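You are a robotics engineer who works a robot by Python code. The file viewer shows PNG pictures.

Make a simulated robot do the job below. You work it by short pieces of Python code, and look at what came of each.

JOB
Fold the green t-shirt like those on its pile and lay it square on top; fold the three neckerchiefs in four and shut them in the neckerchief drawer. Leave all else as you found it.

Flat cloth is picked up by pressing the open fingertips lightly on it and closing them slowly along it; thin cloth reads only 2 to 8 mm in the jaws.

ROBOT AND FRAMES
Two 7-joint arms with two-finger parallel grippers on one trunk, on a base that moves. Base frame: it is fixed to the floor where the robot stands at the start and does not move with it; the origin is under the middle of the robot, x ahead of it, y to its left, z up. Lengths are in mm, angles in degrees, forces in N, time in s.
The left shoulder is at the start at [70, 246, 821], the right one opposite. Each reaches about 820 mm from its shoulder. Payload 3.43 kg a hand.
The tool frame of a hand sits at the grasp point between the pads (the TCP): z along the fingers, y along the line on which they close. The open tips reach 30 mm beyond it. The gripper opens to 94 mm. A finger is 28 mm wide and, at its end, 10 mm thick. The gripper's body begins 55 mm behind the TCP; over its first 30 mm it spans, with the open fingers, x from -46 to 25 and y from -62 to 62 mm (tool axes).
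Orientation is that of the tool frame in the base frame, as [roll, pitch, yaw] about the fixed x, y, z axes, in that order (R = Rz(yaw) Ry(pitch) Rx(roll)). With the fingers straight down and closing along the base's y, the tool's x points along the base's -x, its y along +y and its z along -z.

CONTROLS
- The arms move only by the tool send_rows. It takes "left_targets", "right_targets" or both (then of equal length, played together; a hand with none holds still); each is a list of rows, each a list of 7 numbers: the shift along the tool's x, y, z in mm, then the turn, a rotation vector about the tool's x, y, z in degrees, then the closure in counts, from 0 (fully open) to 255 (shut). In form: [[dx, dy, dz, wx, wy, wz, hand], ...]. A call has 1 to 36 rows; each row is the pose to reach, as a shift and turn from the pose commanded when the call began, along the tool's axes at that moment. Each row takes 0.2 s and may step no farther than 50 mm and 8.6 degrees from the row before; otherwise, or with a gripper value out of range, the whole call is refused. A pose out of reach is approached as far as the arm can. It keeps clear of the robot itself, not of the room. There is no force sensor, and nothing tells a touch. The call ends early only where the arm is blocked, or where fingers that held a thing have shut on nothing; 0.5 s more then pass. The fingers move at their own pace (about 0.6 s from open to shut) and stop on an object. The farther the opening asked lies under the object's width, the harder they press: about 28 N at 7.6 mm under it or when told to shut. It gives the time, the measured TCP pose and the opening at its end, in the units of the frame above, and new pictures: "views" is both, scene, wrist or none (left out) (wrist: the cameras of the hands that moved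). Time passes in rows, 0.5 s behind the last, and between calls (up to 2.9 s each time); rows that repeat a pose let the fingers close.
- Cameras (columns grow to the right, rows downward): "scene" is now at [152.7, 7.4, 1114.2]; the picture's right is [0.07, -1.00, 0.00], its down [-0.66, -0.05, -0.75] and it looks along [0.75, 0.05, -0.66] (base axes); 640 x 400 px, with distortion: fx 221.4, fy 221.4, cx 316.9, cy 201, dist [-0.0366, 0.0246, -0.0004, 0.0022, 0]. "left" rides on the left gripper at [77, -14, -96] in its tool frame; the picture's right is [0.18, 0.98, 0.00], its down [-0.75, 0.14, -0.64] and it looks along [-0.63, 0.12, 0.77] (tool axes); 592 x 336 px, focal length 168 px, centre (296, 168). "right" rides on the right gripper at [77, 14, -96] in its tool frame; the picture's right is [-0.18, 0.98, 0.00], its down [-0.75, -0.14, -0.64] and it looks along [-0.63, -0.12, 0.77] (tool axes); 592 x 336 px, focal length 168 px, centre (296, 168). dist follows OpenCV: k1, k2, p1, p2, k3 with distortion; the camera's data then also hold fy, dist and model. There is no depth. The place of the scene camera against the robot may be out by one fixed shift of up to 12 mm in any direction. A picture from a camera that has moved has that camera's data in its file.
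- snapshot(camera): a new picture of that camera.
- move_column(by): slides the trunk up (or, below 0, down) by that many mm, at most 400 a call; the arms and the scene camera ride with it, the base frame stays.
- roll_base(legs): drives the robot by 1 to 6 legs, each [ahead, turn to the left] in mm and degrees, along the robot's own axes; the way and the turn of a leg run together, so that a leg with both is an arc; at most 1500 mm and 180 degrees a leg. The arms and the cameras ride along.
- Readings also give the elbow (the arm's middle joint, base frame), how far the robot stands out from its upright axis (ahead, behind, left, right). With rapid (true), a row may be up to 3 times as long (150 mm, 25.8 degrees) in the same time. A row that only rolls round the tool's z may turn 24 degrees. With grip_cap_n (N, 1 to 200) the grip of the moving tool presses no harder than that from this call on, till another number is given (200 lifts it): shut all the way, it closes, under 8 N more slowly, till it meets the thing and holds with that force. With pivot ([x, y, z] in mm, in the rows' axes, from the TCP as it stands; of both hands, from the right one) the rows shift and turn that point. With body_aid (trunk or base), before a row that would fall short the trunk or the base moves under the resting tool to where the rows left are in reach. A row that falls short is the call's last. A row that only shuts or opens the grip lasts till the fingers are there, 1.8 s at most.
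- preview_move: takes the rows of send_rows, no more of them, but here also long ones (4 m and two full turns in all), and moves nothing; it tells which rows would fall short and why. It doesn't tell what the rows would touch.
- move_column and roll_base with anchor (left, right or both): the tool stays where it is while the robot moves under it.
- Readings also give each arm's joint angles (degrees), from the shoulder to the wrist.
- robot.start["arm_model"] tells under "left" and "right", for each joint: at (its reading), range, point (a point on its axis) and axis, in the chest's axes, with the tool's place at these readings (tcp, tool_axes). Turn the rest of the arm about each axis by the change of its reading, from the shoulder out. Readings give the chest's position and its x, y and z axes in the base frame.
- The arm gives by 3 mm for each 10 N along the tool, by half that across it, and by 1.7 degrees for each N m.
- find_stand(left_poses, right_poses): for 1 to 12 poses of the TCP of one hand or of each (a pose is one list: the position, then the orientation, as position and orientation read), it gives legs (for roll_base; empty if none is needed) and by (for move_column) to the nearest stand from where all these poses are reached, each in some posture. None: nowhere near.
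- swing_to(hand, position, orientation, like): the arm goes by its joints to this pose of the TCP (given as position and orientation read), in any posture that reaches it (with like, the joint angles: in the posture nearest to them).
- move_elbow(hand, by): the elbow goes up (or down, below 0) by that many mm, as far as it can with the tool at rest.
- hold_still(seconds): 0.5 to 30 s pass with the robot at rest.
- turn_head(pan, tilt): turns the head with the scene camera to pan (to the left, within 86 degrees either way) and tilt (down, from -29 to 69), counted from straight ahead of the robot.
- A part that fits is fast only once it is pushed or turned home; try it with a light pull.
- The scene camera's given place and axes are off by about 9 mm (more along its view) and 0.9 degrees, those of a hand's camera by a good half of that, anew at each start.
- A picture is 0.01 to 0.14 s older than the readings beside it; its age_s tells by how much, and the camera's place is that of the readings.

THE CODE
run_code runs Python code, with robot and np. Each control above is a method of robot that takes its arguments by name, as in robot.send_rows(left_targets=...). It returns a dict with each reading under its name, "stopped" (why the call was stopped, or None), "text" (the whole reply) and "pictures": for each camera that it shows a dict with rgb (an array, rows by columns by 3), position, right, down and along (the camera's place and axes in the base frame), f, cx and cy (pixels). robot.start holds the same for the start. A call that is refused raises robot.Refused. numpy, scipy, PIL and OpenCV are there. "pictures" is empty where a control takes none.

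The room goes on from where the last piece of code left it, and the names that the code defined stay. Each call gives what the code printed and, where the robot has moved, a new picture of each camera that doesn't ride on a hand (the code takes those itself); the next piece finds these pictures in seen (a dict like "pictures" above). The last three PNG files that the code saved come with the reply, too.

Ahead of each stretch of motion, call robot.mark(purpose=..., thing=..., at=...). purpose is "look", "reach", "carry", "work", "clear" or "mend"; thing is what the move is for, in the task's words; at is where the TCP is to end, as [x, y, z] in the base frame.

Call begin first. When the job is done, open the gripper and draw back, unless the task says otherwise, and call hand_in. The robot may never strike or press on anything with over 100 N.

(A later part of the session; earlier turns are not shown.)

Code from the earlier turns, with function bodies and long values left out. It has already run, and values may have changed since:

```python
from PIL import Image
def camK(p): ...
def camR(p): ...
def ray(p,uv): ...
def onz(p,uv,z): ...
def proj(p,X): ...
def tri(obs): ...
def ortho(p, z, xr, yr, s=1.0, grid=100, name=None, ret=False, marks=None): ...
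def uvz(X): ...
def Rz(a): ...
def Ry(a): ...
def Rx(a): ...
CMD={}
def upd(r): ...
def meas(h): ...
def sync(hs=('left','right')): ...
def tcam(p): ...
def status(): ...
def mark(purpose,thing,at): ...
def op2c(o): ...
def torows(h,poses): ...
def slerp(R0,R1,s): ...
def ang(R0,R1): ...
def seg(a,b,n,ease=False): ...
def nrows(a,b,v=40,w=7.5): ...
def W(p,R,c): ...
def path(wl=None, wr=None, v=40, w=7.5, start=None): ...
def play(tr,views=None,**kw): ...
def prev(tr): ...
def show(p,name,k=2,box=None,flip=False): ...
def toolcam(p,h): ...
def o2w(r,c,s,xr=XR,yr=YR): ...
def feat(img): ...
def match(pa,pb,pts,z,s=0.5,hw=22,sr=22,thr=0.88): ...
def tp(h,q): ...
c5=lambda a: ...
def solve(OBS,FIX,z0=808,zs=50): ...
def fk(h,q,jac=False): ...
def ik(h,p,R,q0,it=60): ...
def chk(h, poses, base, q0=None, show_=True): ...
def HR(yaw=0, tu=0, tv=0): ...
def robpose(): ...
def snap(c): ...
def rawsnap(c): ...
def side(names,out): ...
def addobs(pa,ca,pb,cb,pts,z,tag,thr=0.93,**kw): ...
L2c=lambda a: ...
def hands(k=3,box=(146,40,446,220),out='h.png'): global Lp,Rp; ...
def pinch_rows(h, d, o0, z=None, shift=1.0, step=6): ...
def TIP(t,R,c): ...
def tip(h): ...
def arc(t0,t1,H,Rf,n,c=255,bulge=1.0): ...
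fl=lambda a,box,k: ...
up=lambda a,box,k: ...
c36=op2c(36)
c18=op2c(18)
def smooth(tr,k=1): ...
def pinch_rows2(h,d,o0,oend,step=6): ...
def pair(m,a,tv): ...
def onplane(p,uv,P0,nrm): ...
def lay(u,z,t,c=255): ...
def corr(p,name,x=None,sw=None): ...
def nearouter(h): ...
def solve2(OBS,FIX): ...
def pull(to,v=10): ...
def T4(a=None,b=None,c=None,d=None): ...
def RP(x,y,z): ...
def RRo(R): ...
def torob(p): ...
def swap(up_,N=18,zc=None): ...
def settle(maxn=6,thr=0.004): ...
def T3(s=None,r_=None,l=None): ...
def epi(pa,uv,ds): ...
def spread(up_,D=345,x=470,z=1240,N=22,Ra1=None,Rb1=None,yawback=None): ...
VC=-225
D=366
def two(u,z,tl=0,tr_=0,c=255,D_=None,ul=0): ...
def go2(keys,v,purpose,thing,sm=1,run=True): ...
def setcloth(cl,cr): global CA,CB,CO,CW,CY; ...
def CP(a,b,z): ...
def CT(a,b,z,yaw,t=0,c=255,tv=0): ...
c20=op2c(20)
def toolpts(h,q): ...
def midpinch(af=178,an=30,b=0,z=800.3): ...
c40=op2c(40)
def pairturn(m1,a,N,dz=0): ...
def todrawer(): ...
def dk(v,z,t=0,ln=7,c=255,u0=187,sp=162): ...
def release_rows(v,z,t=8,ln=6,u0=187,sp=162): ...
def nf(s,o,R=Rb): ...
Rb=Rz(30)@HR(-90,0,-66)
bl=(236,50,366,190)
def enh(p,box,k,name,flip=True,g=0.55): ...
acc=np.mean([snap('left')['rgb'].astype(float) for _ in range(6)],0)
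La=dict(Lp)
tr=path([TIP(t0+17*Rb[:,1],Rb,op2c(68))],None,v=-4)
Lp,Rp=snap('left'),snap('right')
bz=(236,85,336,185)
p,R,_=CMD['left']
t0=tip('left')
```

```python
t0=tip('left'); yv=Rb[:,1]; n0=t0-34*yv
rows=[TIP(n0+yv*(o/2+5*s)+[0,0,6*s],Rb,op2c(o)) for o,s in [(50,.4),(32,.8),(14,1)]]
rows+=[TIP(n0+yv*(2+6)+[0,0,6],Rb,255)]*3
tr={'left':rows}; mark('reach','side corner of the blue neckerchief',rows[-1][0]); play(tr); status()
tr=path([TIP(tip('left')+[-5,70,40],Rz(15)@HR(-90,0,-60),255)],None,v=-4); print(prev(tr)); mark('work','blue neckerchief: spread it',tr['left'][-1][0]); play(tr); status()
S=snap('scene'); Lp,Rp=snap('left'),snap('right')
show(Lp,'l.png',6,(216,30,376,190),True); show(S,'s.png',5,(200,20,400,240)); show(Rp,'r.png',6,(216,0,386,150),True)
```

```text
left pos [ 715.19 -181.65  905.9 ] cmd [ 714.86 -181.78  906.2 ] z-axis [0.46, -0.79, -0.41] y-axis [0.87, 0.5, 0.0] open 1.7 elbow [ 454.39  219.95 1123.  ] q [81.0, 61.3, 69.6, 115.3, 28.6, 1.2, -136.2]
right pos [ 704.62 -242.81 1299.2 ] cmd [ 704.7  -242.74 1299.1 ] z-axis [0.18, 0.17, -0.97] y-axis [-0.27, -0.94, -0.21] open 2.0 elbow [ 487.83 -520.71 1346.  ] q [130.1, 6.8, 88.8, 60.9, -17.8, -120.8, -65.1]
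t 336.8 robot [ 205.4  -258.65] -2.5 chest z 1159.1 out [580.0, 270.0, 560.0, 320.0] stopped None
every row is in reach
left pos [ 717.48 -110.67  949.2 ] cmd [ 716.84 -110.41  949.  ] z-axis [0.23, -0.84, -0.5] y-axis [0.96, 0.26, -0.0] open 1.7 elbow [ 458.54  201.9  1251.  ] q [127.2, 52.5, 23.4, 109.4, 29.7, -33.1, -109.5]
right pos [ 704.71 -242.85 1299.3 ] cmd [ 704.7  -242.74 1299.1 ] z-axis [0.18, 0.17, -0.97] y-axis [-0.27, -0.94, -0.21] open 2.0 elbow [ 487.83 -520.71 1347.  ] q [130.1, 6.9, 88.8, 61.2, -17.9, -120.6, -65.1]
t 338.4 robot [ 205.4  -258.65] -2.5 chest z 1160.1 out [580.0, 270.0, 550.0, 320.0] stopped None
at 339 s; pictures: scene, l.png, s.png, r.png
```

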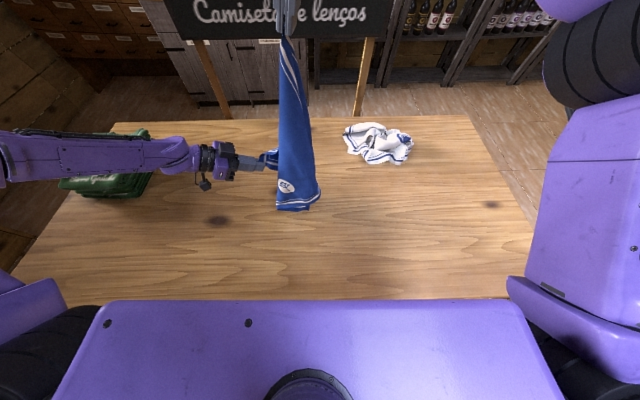

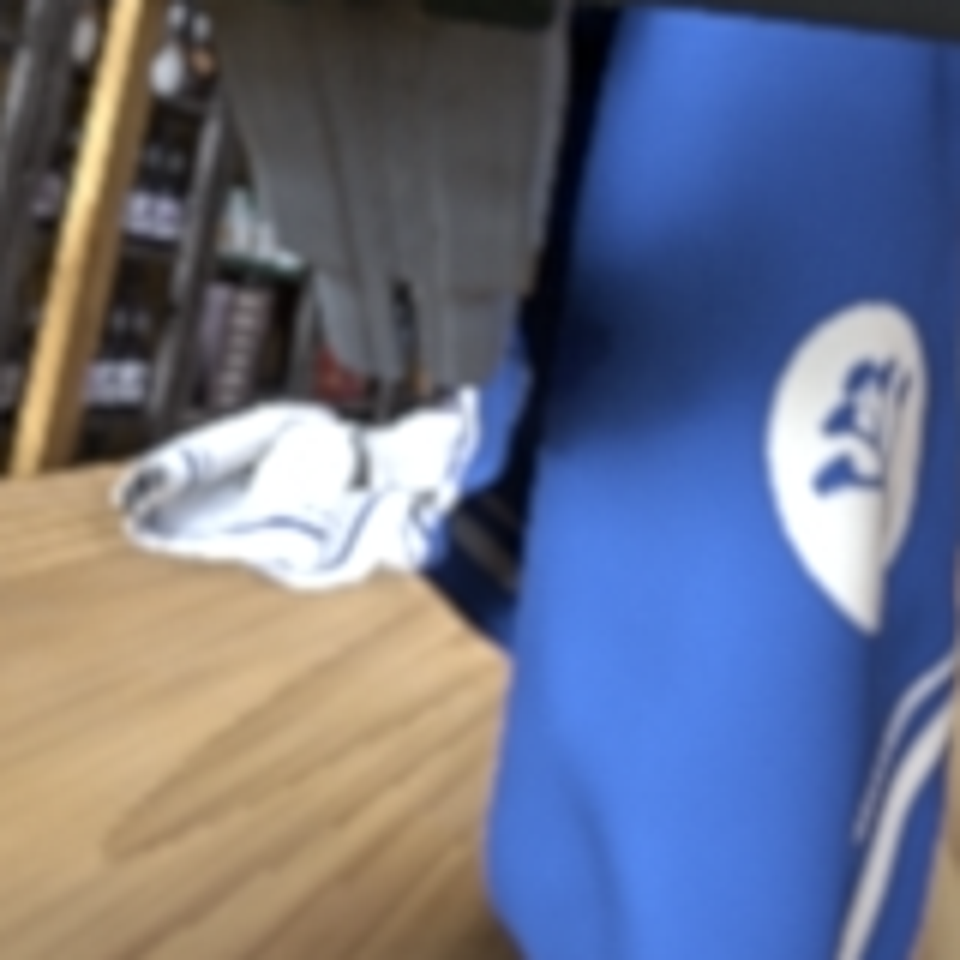

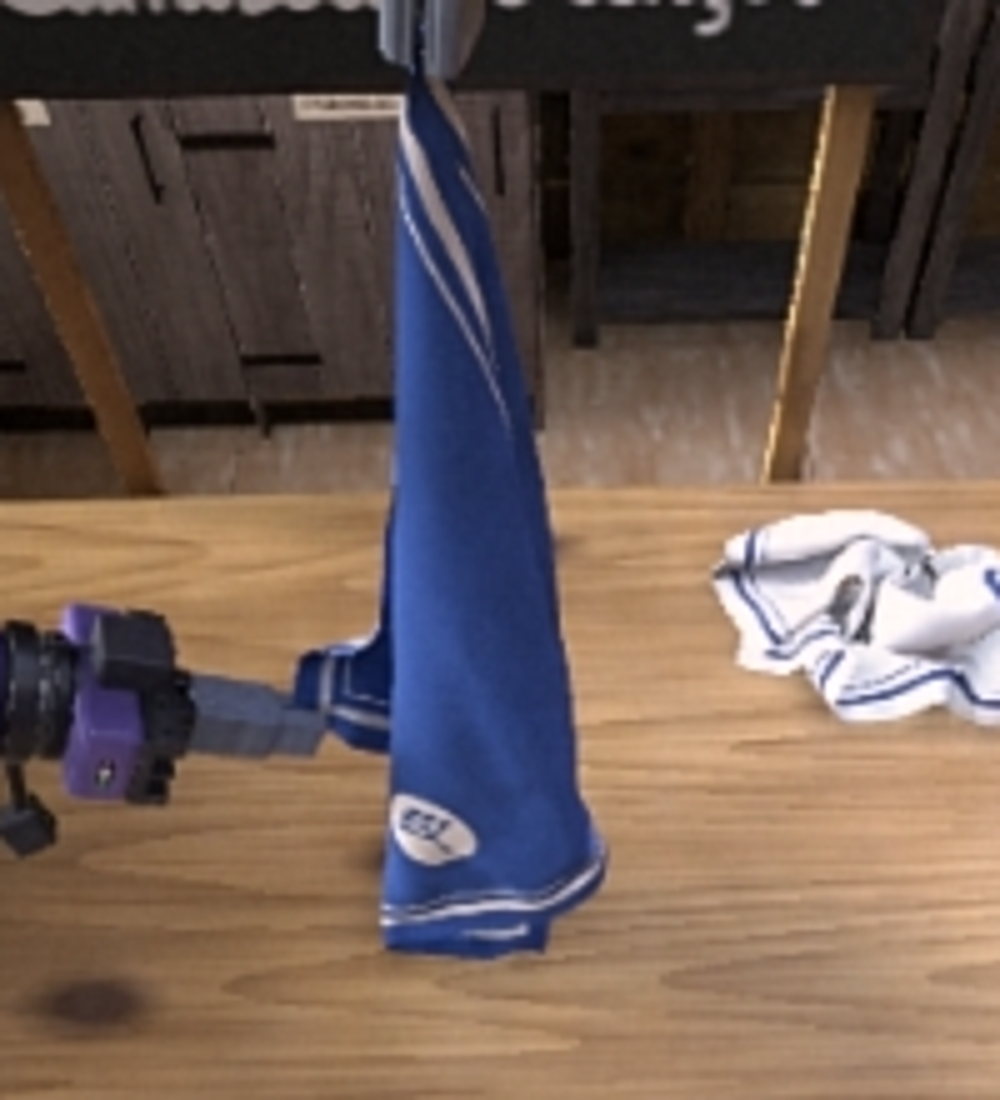

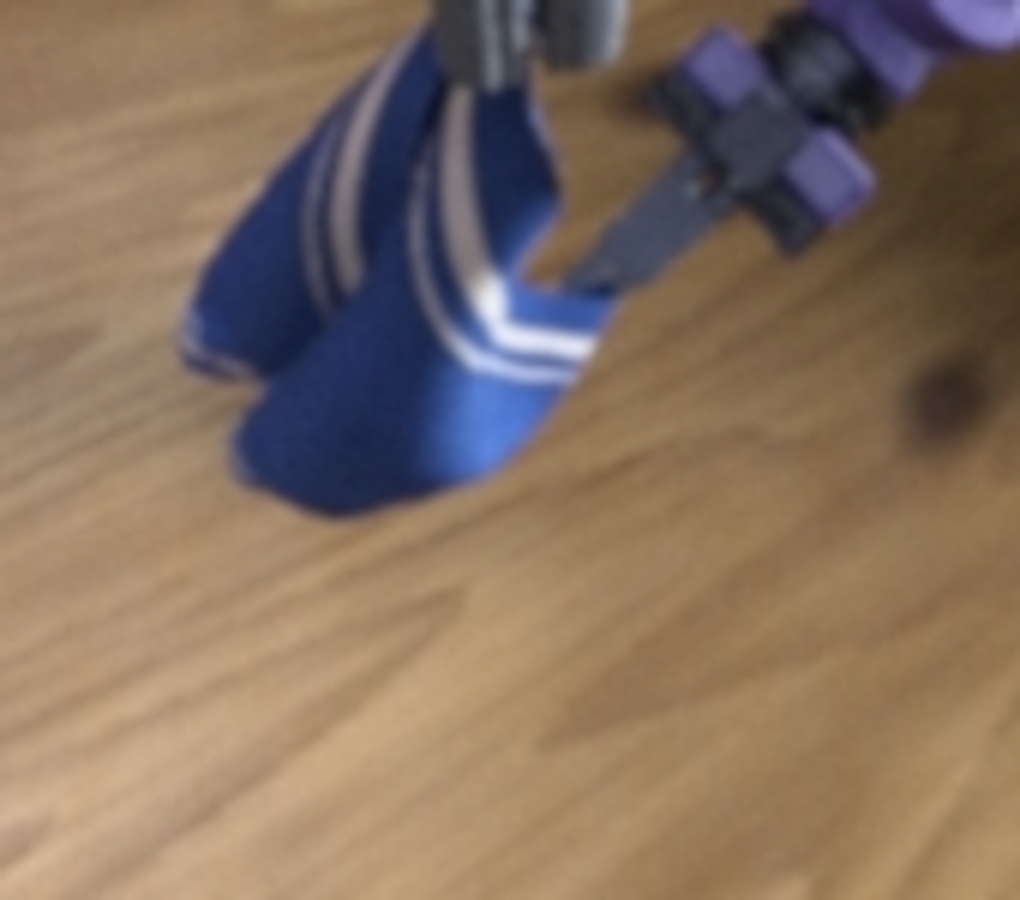

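```python
def spread2(up_,endL,endR,N=22):
    sg=1 if up_=='left' else -1; dn='right' if up_=='left' else 'left'
    E={'left':endL,'right':endR}; tp=lambda w:w[0]+30*w[1][:,2]
    a,b=tip(up_),tip(dn); a1,b1=tp(E[up_]),tp(E[dn]); d0=np.linalg.norm(a-b); d1=np.linalg.norm(a1-b1)
    m0,m1=(a+b)/2,(a1+b1)/2; e0,e1=(a-b)/d0,(a1-b1)/d1; om=np.arccos(e0@e1)
    out={up_:[],dn:[]}
    for i in range(1,N+1):
        s0=i/N; s=0.7*s0+0.3*(0.5-0.5*np.cos(np.pi*s0)); e=(np.sin((1-s)*om)*e0+np.sin(s*om)*e1)/np.sin(om)
        w=e*(d0+(d1-d0)*s)*(1-0.08*np.sin(np.pi*s))/2; m=m0+(m1-m0)*s
        out[up_].append(TIP(m+w,slerp(CMD[up_][1],E[up_][1],s),255)); out[dn].append(TIP(m-w,slerp(CMD[dn][1],E[dn][1],s),255))
    return out
YL,YR=-90,160
def two(u,z,tl=0,tr_=0,c=255,D_=None,ul=0):
    d=(D_ or D)/2; return TIP([u+ul,VC+d,z],HR(YL,tl),c),TIP([u,VC-d,z],HR(YR,tr_),c)
D=358; print(VC)
tr=spread2('right',*two(620,1240),N=20); t=prev(tr); print(t)
for k in [two(515,1215),two(826,985),two(450,812)]:
    print(prev(path([k[0]],[k[1]],v=40))[:150])
if 'every row' in t:
    mark('work','blue neckerchief: spread it',tr['left'][-1][0]); play(tr); status(); settle(3)
    S=snap('scene'); show(S,'s.png',3,(120,0,480,300)); hands(3)
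```

```text
-225
every row is in reach
every row is in reach
every row is in reach
left hand would fall short: row 11, 12, 13, 14 (row 11: joint 4 at its end (1 is at the shoulder); short by 18.0 mm and 4.0 degrees; the last pose is 
left pos [ 620.07  -46.29 1270.1 ] cmd [ 620.  -46. 1270.] z-axis [0.0, -0.0, -1.0] y-axis [1.0, 0.0, 0.0] open 1.7 elbow [ 365.88  159.32 1379.  ] q [166.6, 41.7, 45.3, 99.3, 4.4, -124.2, -4.4]
right pos [ 619.95 -404.45 1269.9 ] cmd [ 620. -404. 1270.] z-axis [0.0, 0.01, -1.0] y-axis [-0.34, -0.94, -0.01] open 2.0 elbow [ 428.41 -657.35 1348.  ] q [139.3, 35.4, 79.0, 92.5, 1.3, -134.6, -53.2]
t 343.9 robot [ 205.4  -258.65] -2.5 chest z 1159.7 out [520.0, 270.0, 500.0, 460.0] stopped None
changed px 684; changed px 6;
at 347 s; pictures: scene, s.png, h.png
```

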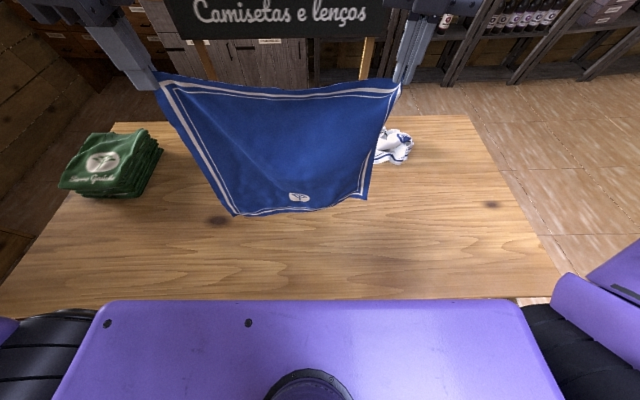

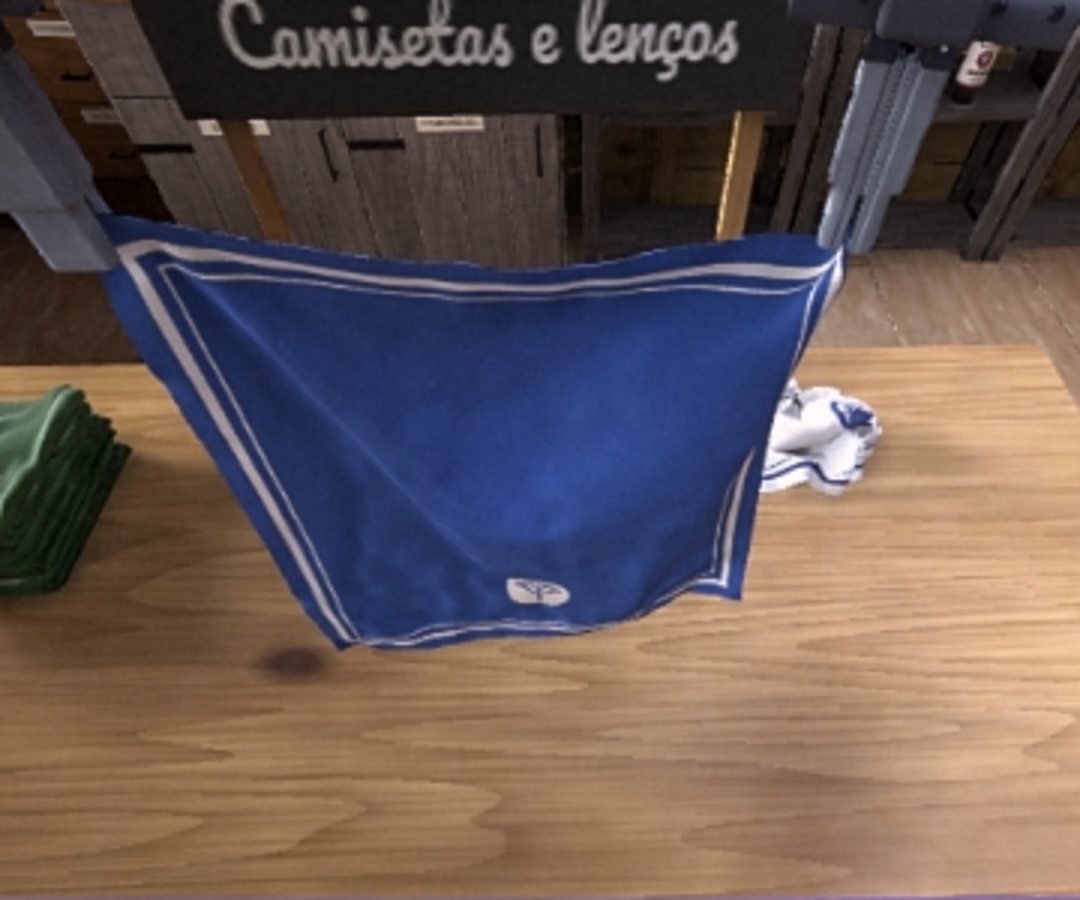

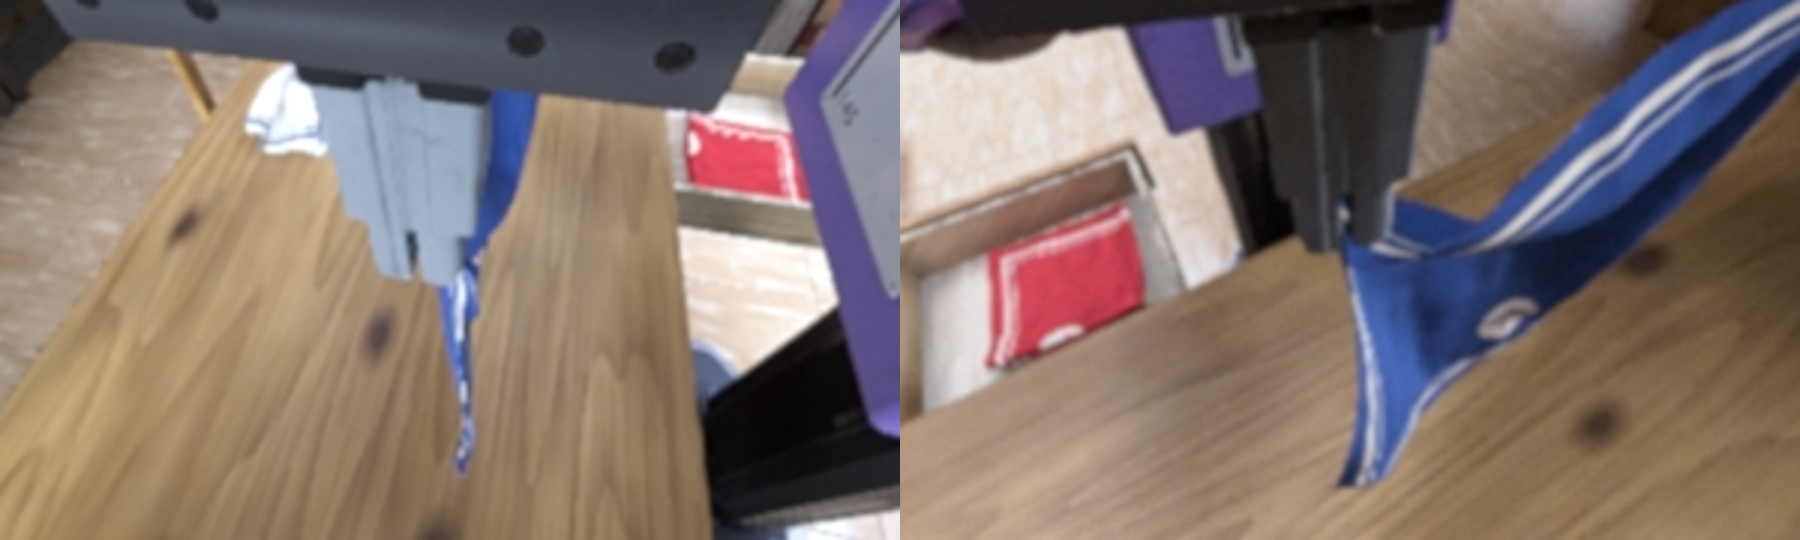

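```python
YL,YR,D=-90,95,382
go2([two(560,1236),two(518,1222)],[-8,-5],'work','blue neckerchief: lay its lower half on the table',2)
S=snap('scene'); show(S,'s.png',2.5,(60,0,520,340)); hands(3)
```

```text
13 every row is in reach
left pos [ 518.09  -34.55 1251.7 ] cmd [ 518.  -34. 1252.] z-axis [0.0, -0.0, -1.0] y-axis [1.0, 0.0, 0.0] open 1.7 elbow [ 350.21  226.11 1311.  ] q [164.3, 62.0, 63.7, 120.1, 12.9, -140.1, 25.1]
right pos [ 518.09 -415.99 1252.3 ] cmd [ 518. -416. 1252.] z-axis [-0.0, -0.0, -1.0] y-axis [-1.0, -0.09, 0.0] open 2.0 elbow [ 360.83 -699.93 1356.  ] q [154.5, 46.1, 72.6, 114.5, 6.5, -126.0, 13.5]
t 350.0 robot [ 205.4  -258.65] -2.5 chest z 1160.7 out [380.0, 270.0, 560.0, 510.0] stopped None
at 351 s; pictures: scene, s.png, h.png
```

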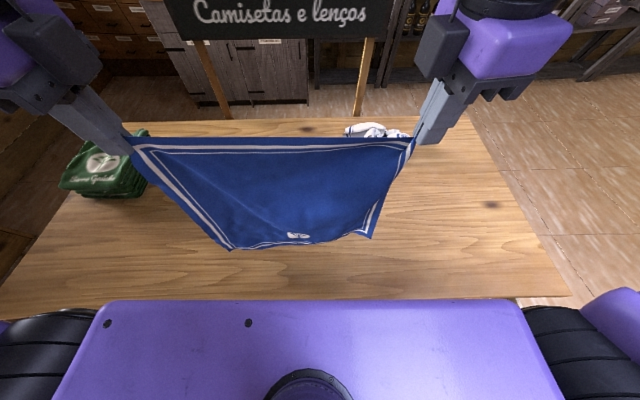

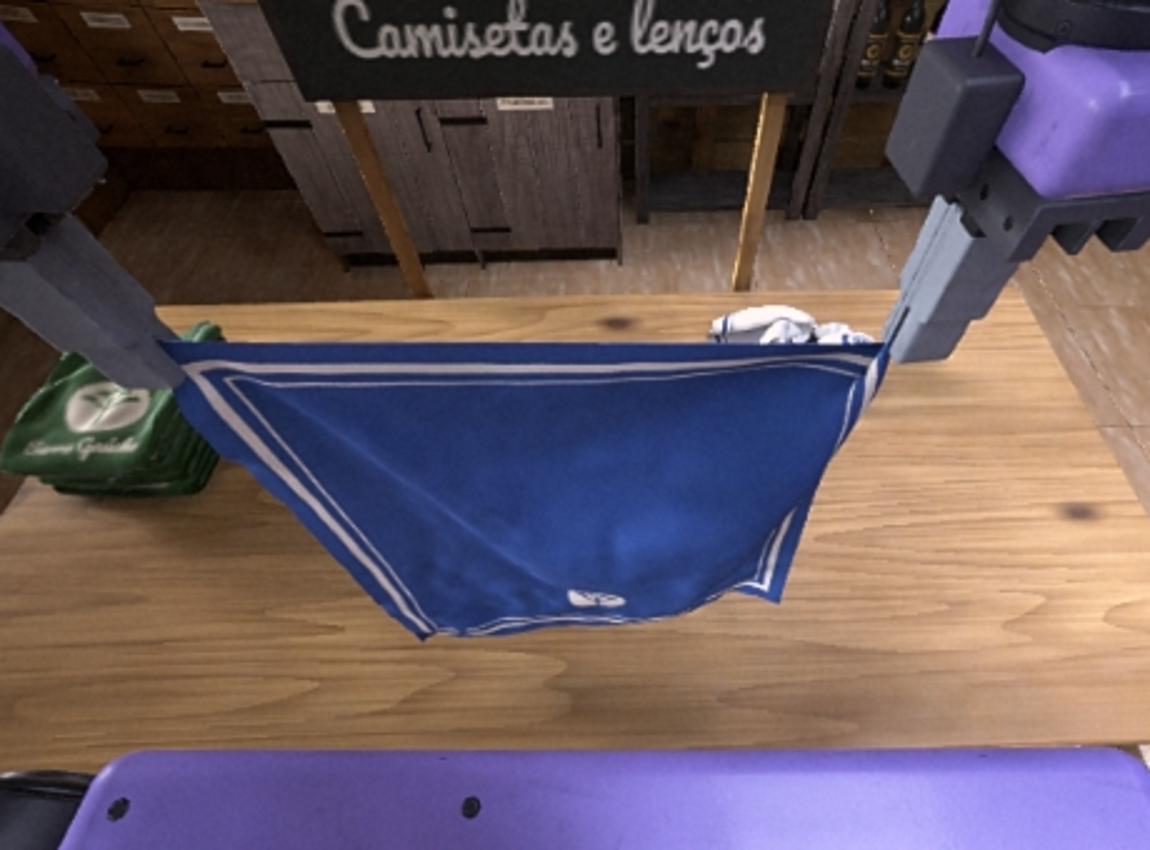

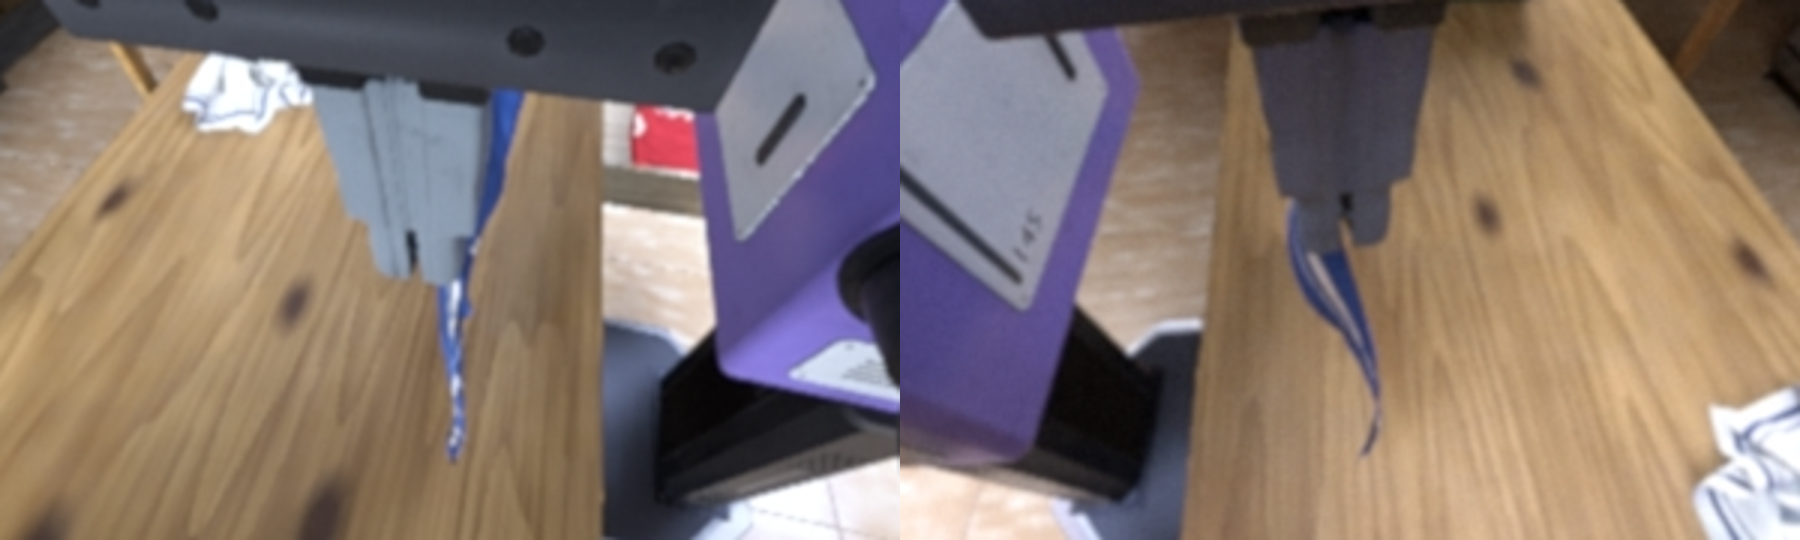

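```python
D=377
go2([two(531,1190),two(600,1153),two(700,1088),two(822,990)],[11,20,24,24],'work','blue neckerchief: lay its lower half on the table',2)
S=snap('scene'); hands(3)
ortho(S,803,(420,860),(-480,30),2,name='o.png',grid=50)
```

```text
20 every row is in reach
left pos [ 821.55  -36.85 1020.3 ] cmd [ 822.   -36.5 1020. ] z-axis [0.0, 0.0, -1.0] y-axis [1.0, 0.0, 0.0] open 1.7 elbow [ 530.51  129.17 1221.  ] q [106.4, 37.5, 72.2, 72.3, -42.2, -105.1, -22.1]
right pos [ 821.3 -413.6 1020. ] cmd [ 822.  -413.5 1020. ] z-axis [-0.0, -0.0, -1.0] y-axis [-1.0, -0.09, 0.0] open 2.0 elbow [ 535.79 -588.45 1228.  ] q [105.9, 19.7, 70.6, 61.6, -37.9, -103.1, -26.7]
t 356.1 robot [ 205.4  -258.65] -2.5 chest z 1159.9 out [680.0, 270.0, 480.0, 400.0] stopped None
at 356 s; pictures: scene, h.png, o.png
```

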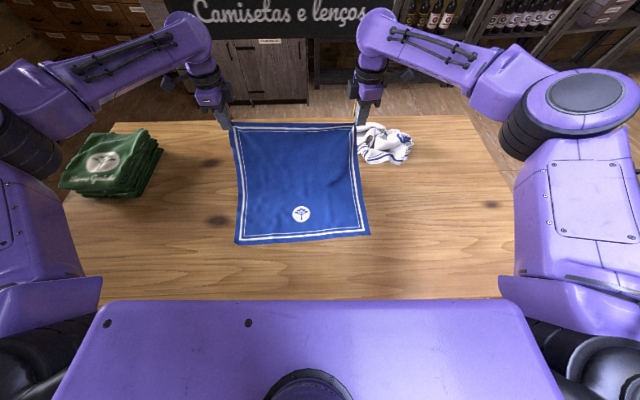

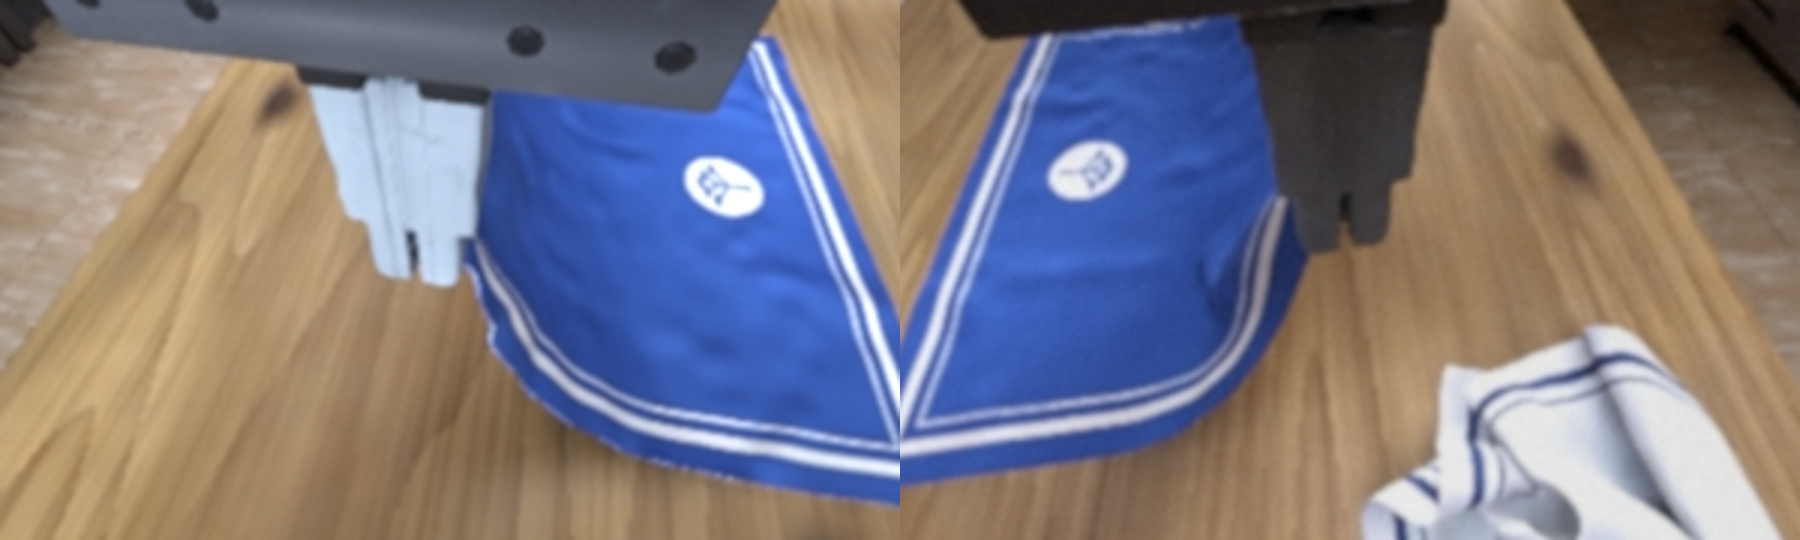

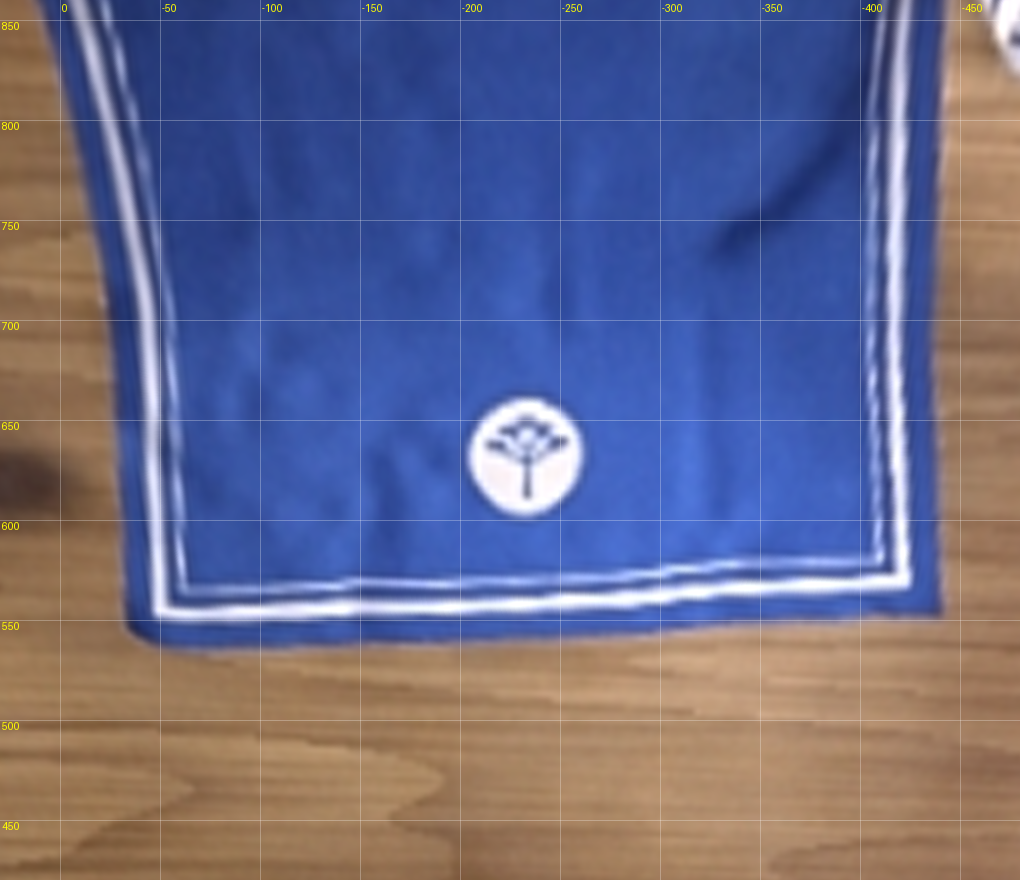

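```python
setcloth((535,-32),(552,-441))
def gf(a,z,dz=8,b=189,tl=0,c=255): return CT(a,b,z,-90,tl,c),CT(a,-b,z-dz,93,tl,c)
keys=[gf(206,986),gf(110,912,6),gf(52,848,3),gf(24,815,0)]
go2(keys,[16,24,20,12],'work','blue neckerchief: fold it in half',1)
S=snap('scene'); hands(3)
ortho(S,805,(470,820),(-490,30),2,name='o.png',grid=50)
```

```text
cloth [ 543.5 -236.5    0. ] 2.380117143445301 409.35314827175813
21 every row is in reach
left pos [559.53 -47.34 845.2 ] cmd [559.63 -46.67 845.  ] z-axis [0.0, -0.0, -1.0] y-axis [1.0, 0.04, 0.0] open 1.7 elbow [ 432.46  237.23 1161.  ] q [97.3, 67.1, 57.1, 133.7, -83.2, -82.0, 7.0]
right pos [ 575.55 -424.29  845.5 ] cmd [ 575.33 -424.34  845.  ] z-axis [-0.0, -0.0, -1.0] y-axis [-1.0, -0.1, 0.0] open 2.0 elbow [ 471.99 -710.1  1179.  ] q [99.4, 47.1, 57.5, 124.8, -78.0, -77.2, 1.9]
t 361.0 robot [ 205.4  -258.65] -2.5 chest z 1159.9 out [430.0, 270.0, 580.0, 520.0] stopped None
at 361 s; pictures: scene, h.png, o.png
```

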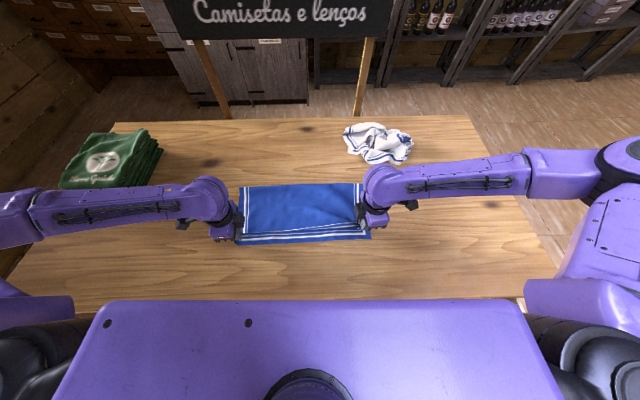

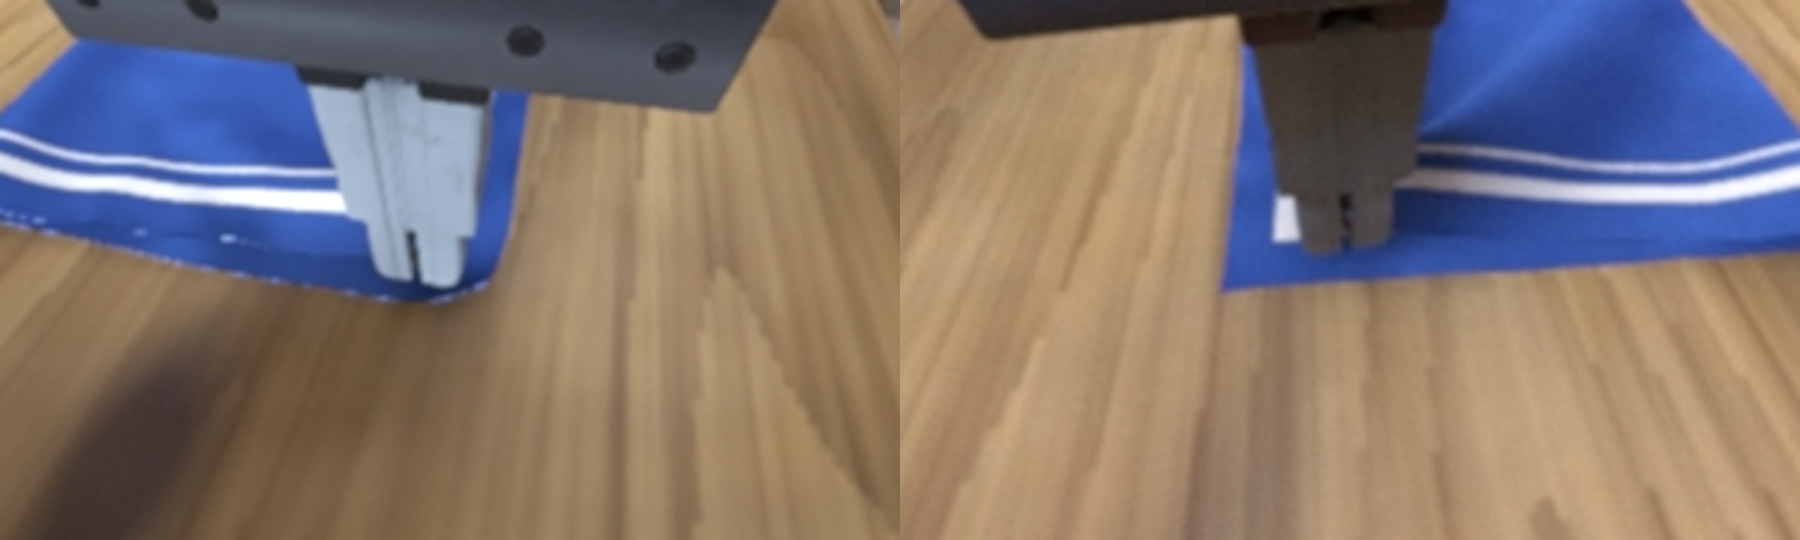

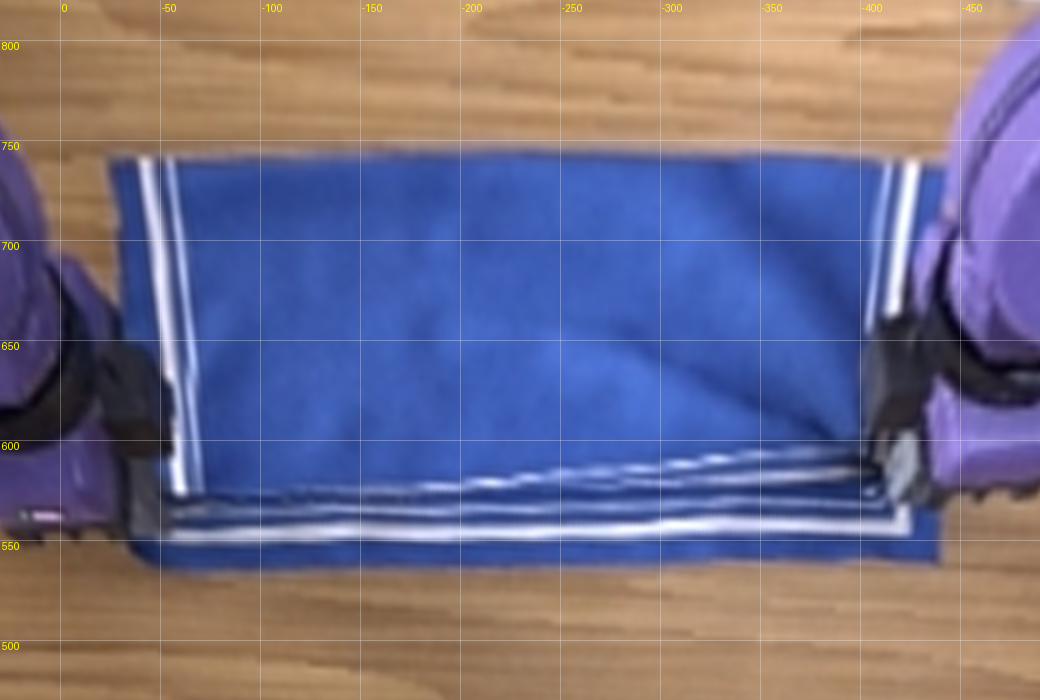

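```python
def gw(ul,ur,z,c,vl=-45.5,vr=-427): return TIP([ul,vl,z],HR(-90),c),TIP([ur,vr,z],HR(92),c)
keys=[gw(557,570,812,255),gw(552,565,812,c18),gw(546,558,812,c20),gw(528,532,812,c20),gw(520,524,850,c20),gw(560,560,915,c36,-70,-400)]
go2(keys,[-1,-2,-1,10,25,35],'clear','blue neckerchief folded in half',0)
S=snap('scene'); hands(3)
ortho(S,805,(470,820),(-490,30),2,name='o.png',grid=50)
```

```text
12 every row is in reach
left pos [559.5  -70.23 945.1 ] cmd [560. -70. 945.] z-axis [0.0, -0.0, -1.0] y-axis [1.0, 0.0, 0.0] open 35.9 elbow [ 431.27  234.48 1197.  ] q [110.6, 66.4, 63.9, 138.4, -61.5, -94.6, 11.0]
right pos [ 559.67 -400.37  945.1 ] cmd [ 560. -400.  945.] z-axis [0.0, 0.0, -1.0] y-axis [-1.0, -0.03, -0.0] open 35.8 elbow [ 463.34 -707.43 1233.  ] q [112.9, 46.7, 63.1, 131.5, -59.6, -86.0, 11.0]
t 364.0 robot [ 205.4  -258.65] -2.5 chest z 1160.1 out [410.0, 270.0, 570.0, 510.0] stopped None
at 364 s; pictures: scene, h.png, o.png
```

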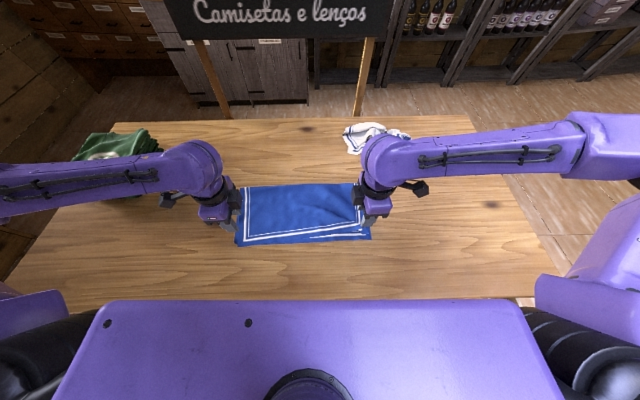

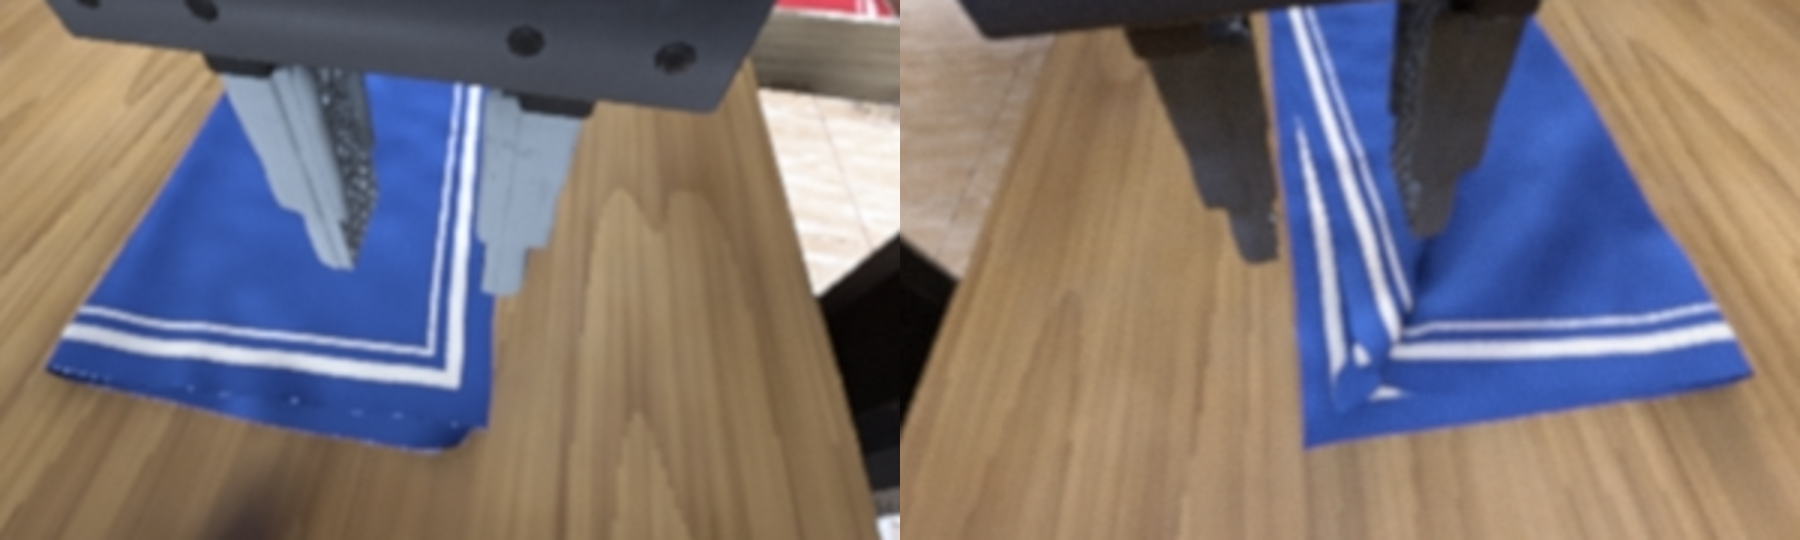

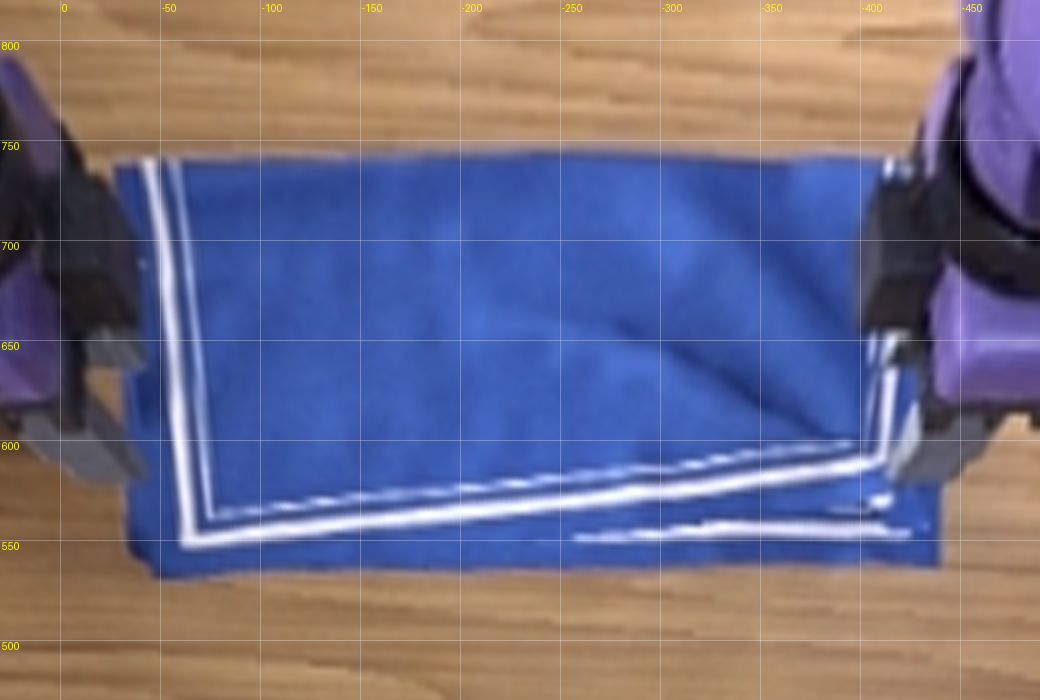

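```python
acc=np.mean([snap('right')['rgb'].astype(float) for _ in range(4)],0); Ra=dict(Rp); Ra['rgb']=acc.astype(np.uint8)
enh(Ra,(216,60,326,150),11,'r.png',g=0.8)
ortho(Ra,806,(520,760),(-460,-260),4.5,name='o.png',grid=20)
```

```text
at 364 s; pictures: r.png, o.png
```

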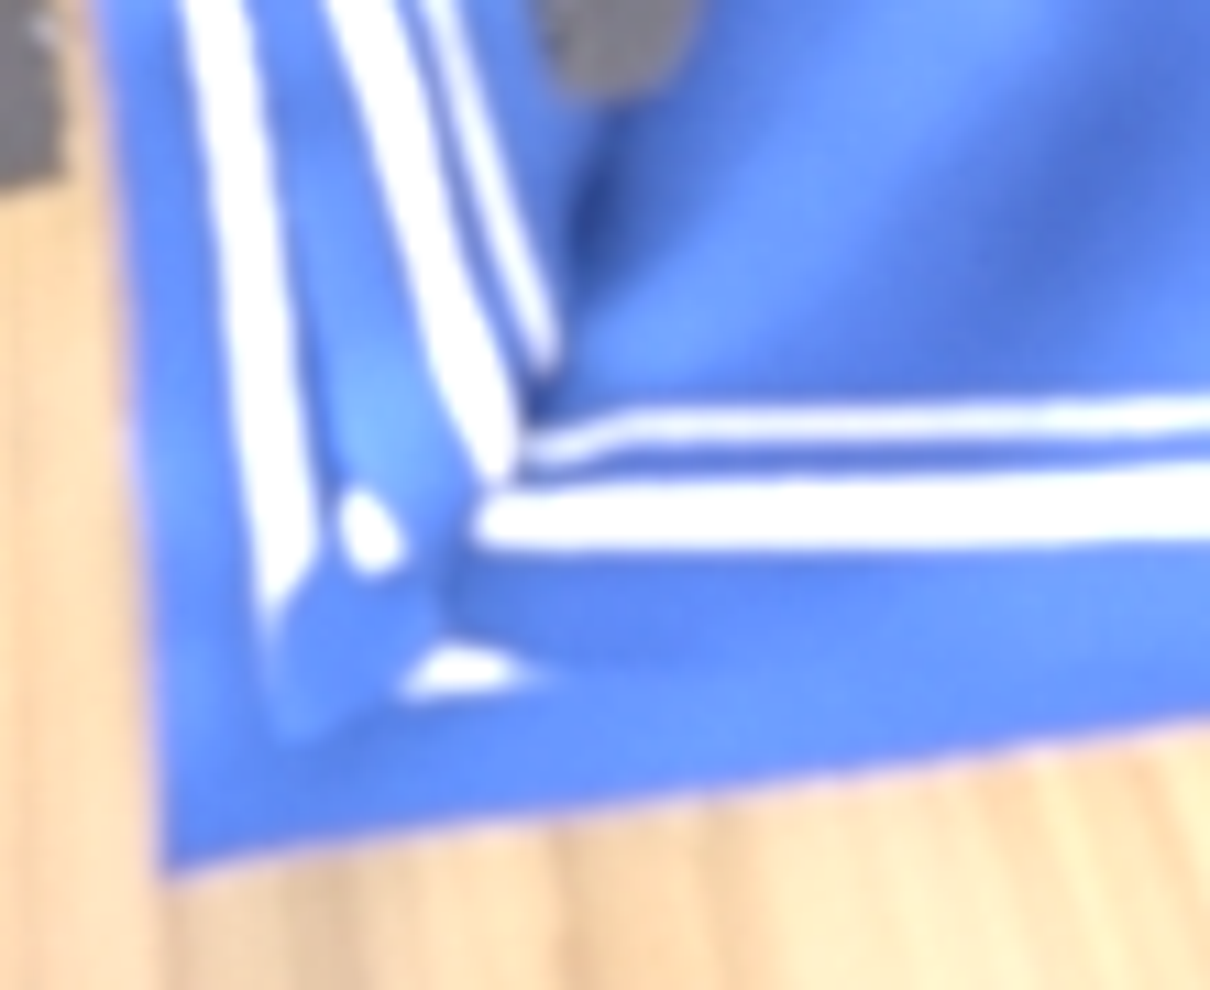

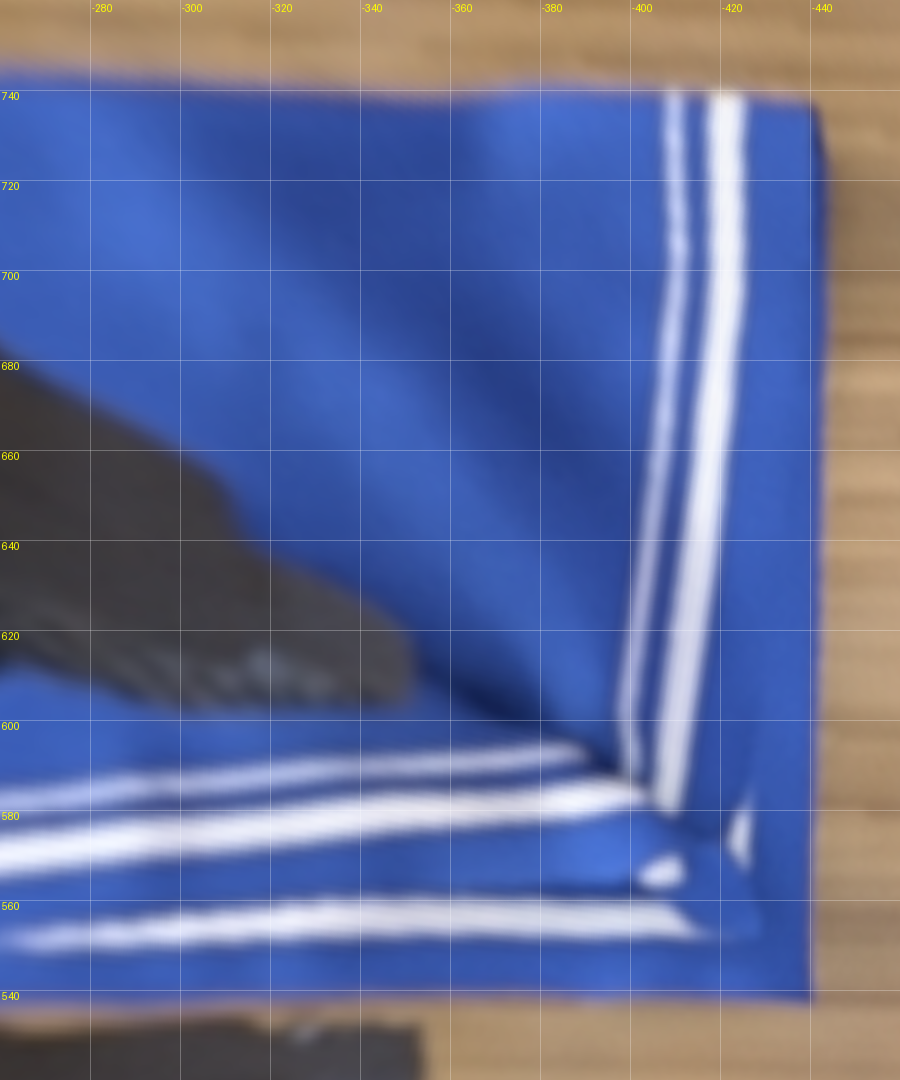

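```python
setcloth((534,-31),(538,-440))
def midgo(af,an,b=0):
    keys=[(CT(af-40,b+90,895,-140,0,c40),CT(an,b-90,890,42,4,c40)),(CT(af,b,852,-180,0,c40),CT(an,b,852,0,7,c40)),(CT(af,b,820,-180,0,c40),CT(an,b,820,0,7,c40))]
    return go2(keys,[35,35,16],'reach','middle line of the neckerchief',1)
AF,AN=190,16
midgo(AF,AN)
S=snap('scene'); hands(4,(196,40,396,200))
ortho(Rp,804,(510,600),(-290,-180),6,name='o1.png',grid=10); ortho(Lp,808,(680,770),(-290,-180),6,name='o2.png',grid=10); side(['o1.png','o2.png'],'o.png')
```

```text
cloth [ 536.  -235.5    0. ] 0.5603320575676948 409.0195594345092
15 every row is in reach
left pos [ 726.09 -233.82  850.3 ] cmd [ 725.99 -233.64  850.  ] z-axis [0.0, 0.0, -1.0] y-axis [0.01, -1.0, -0.0] open 38.9 elbow [ 566.07   50.46 1121.  ] q [83.4, 20.9, 79.4, 83.5, -68.1, -91.1, -86.3]
right pos [ 548.   -235.88  850.1 ] cmd [ 548.34 -235.38  849.78] z-axis [0.12, 0.0, -0.99] y-axis [-0.01, 1.0, 0.0] open 38.8 elbow [ 544.13 -501.57 1243.  ] q [110.2, 1.6, 55.2, 113.5, -74.1, -62.3, 122.2]
t 367.6 robot [ 205.4  -258.65] -2.5 chest z 1159.1 out [620.0, 270.0, 390.0, 310.0] stopped None
at 368 s; pictures: scene, h.png, o.png
```

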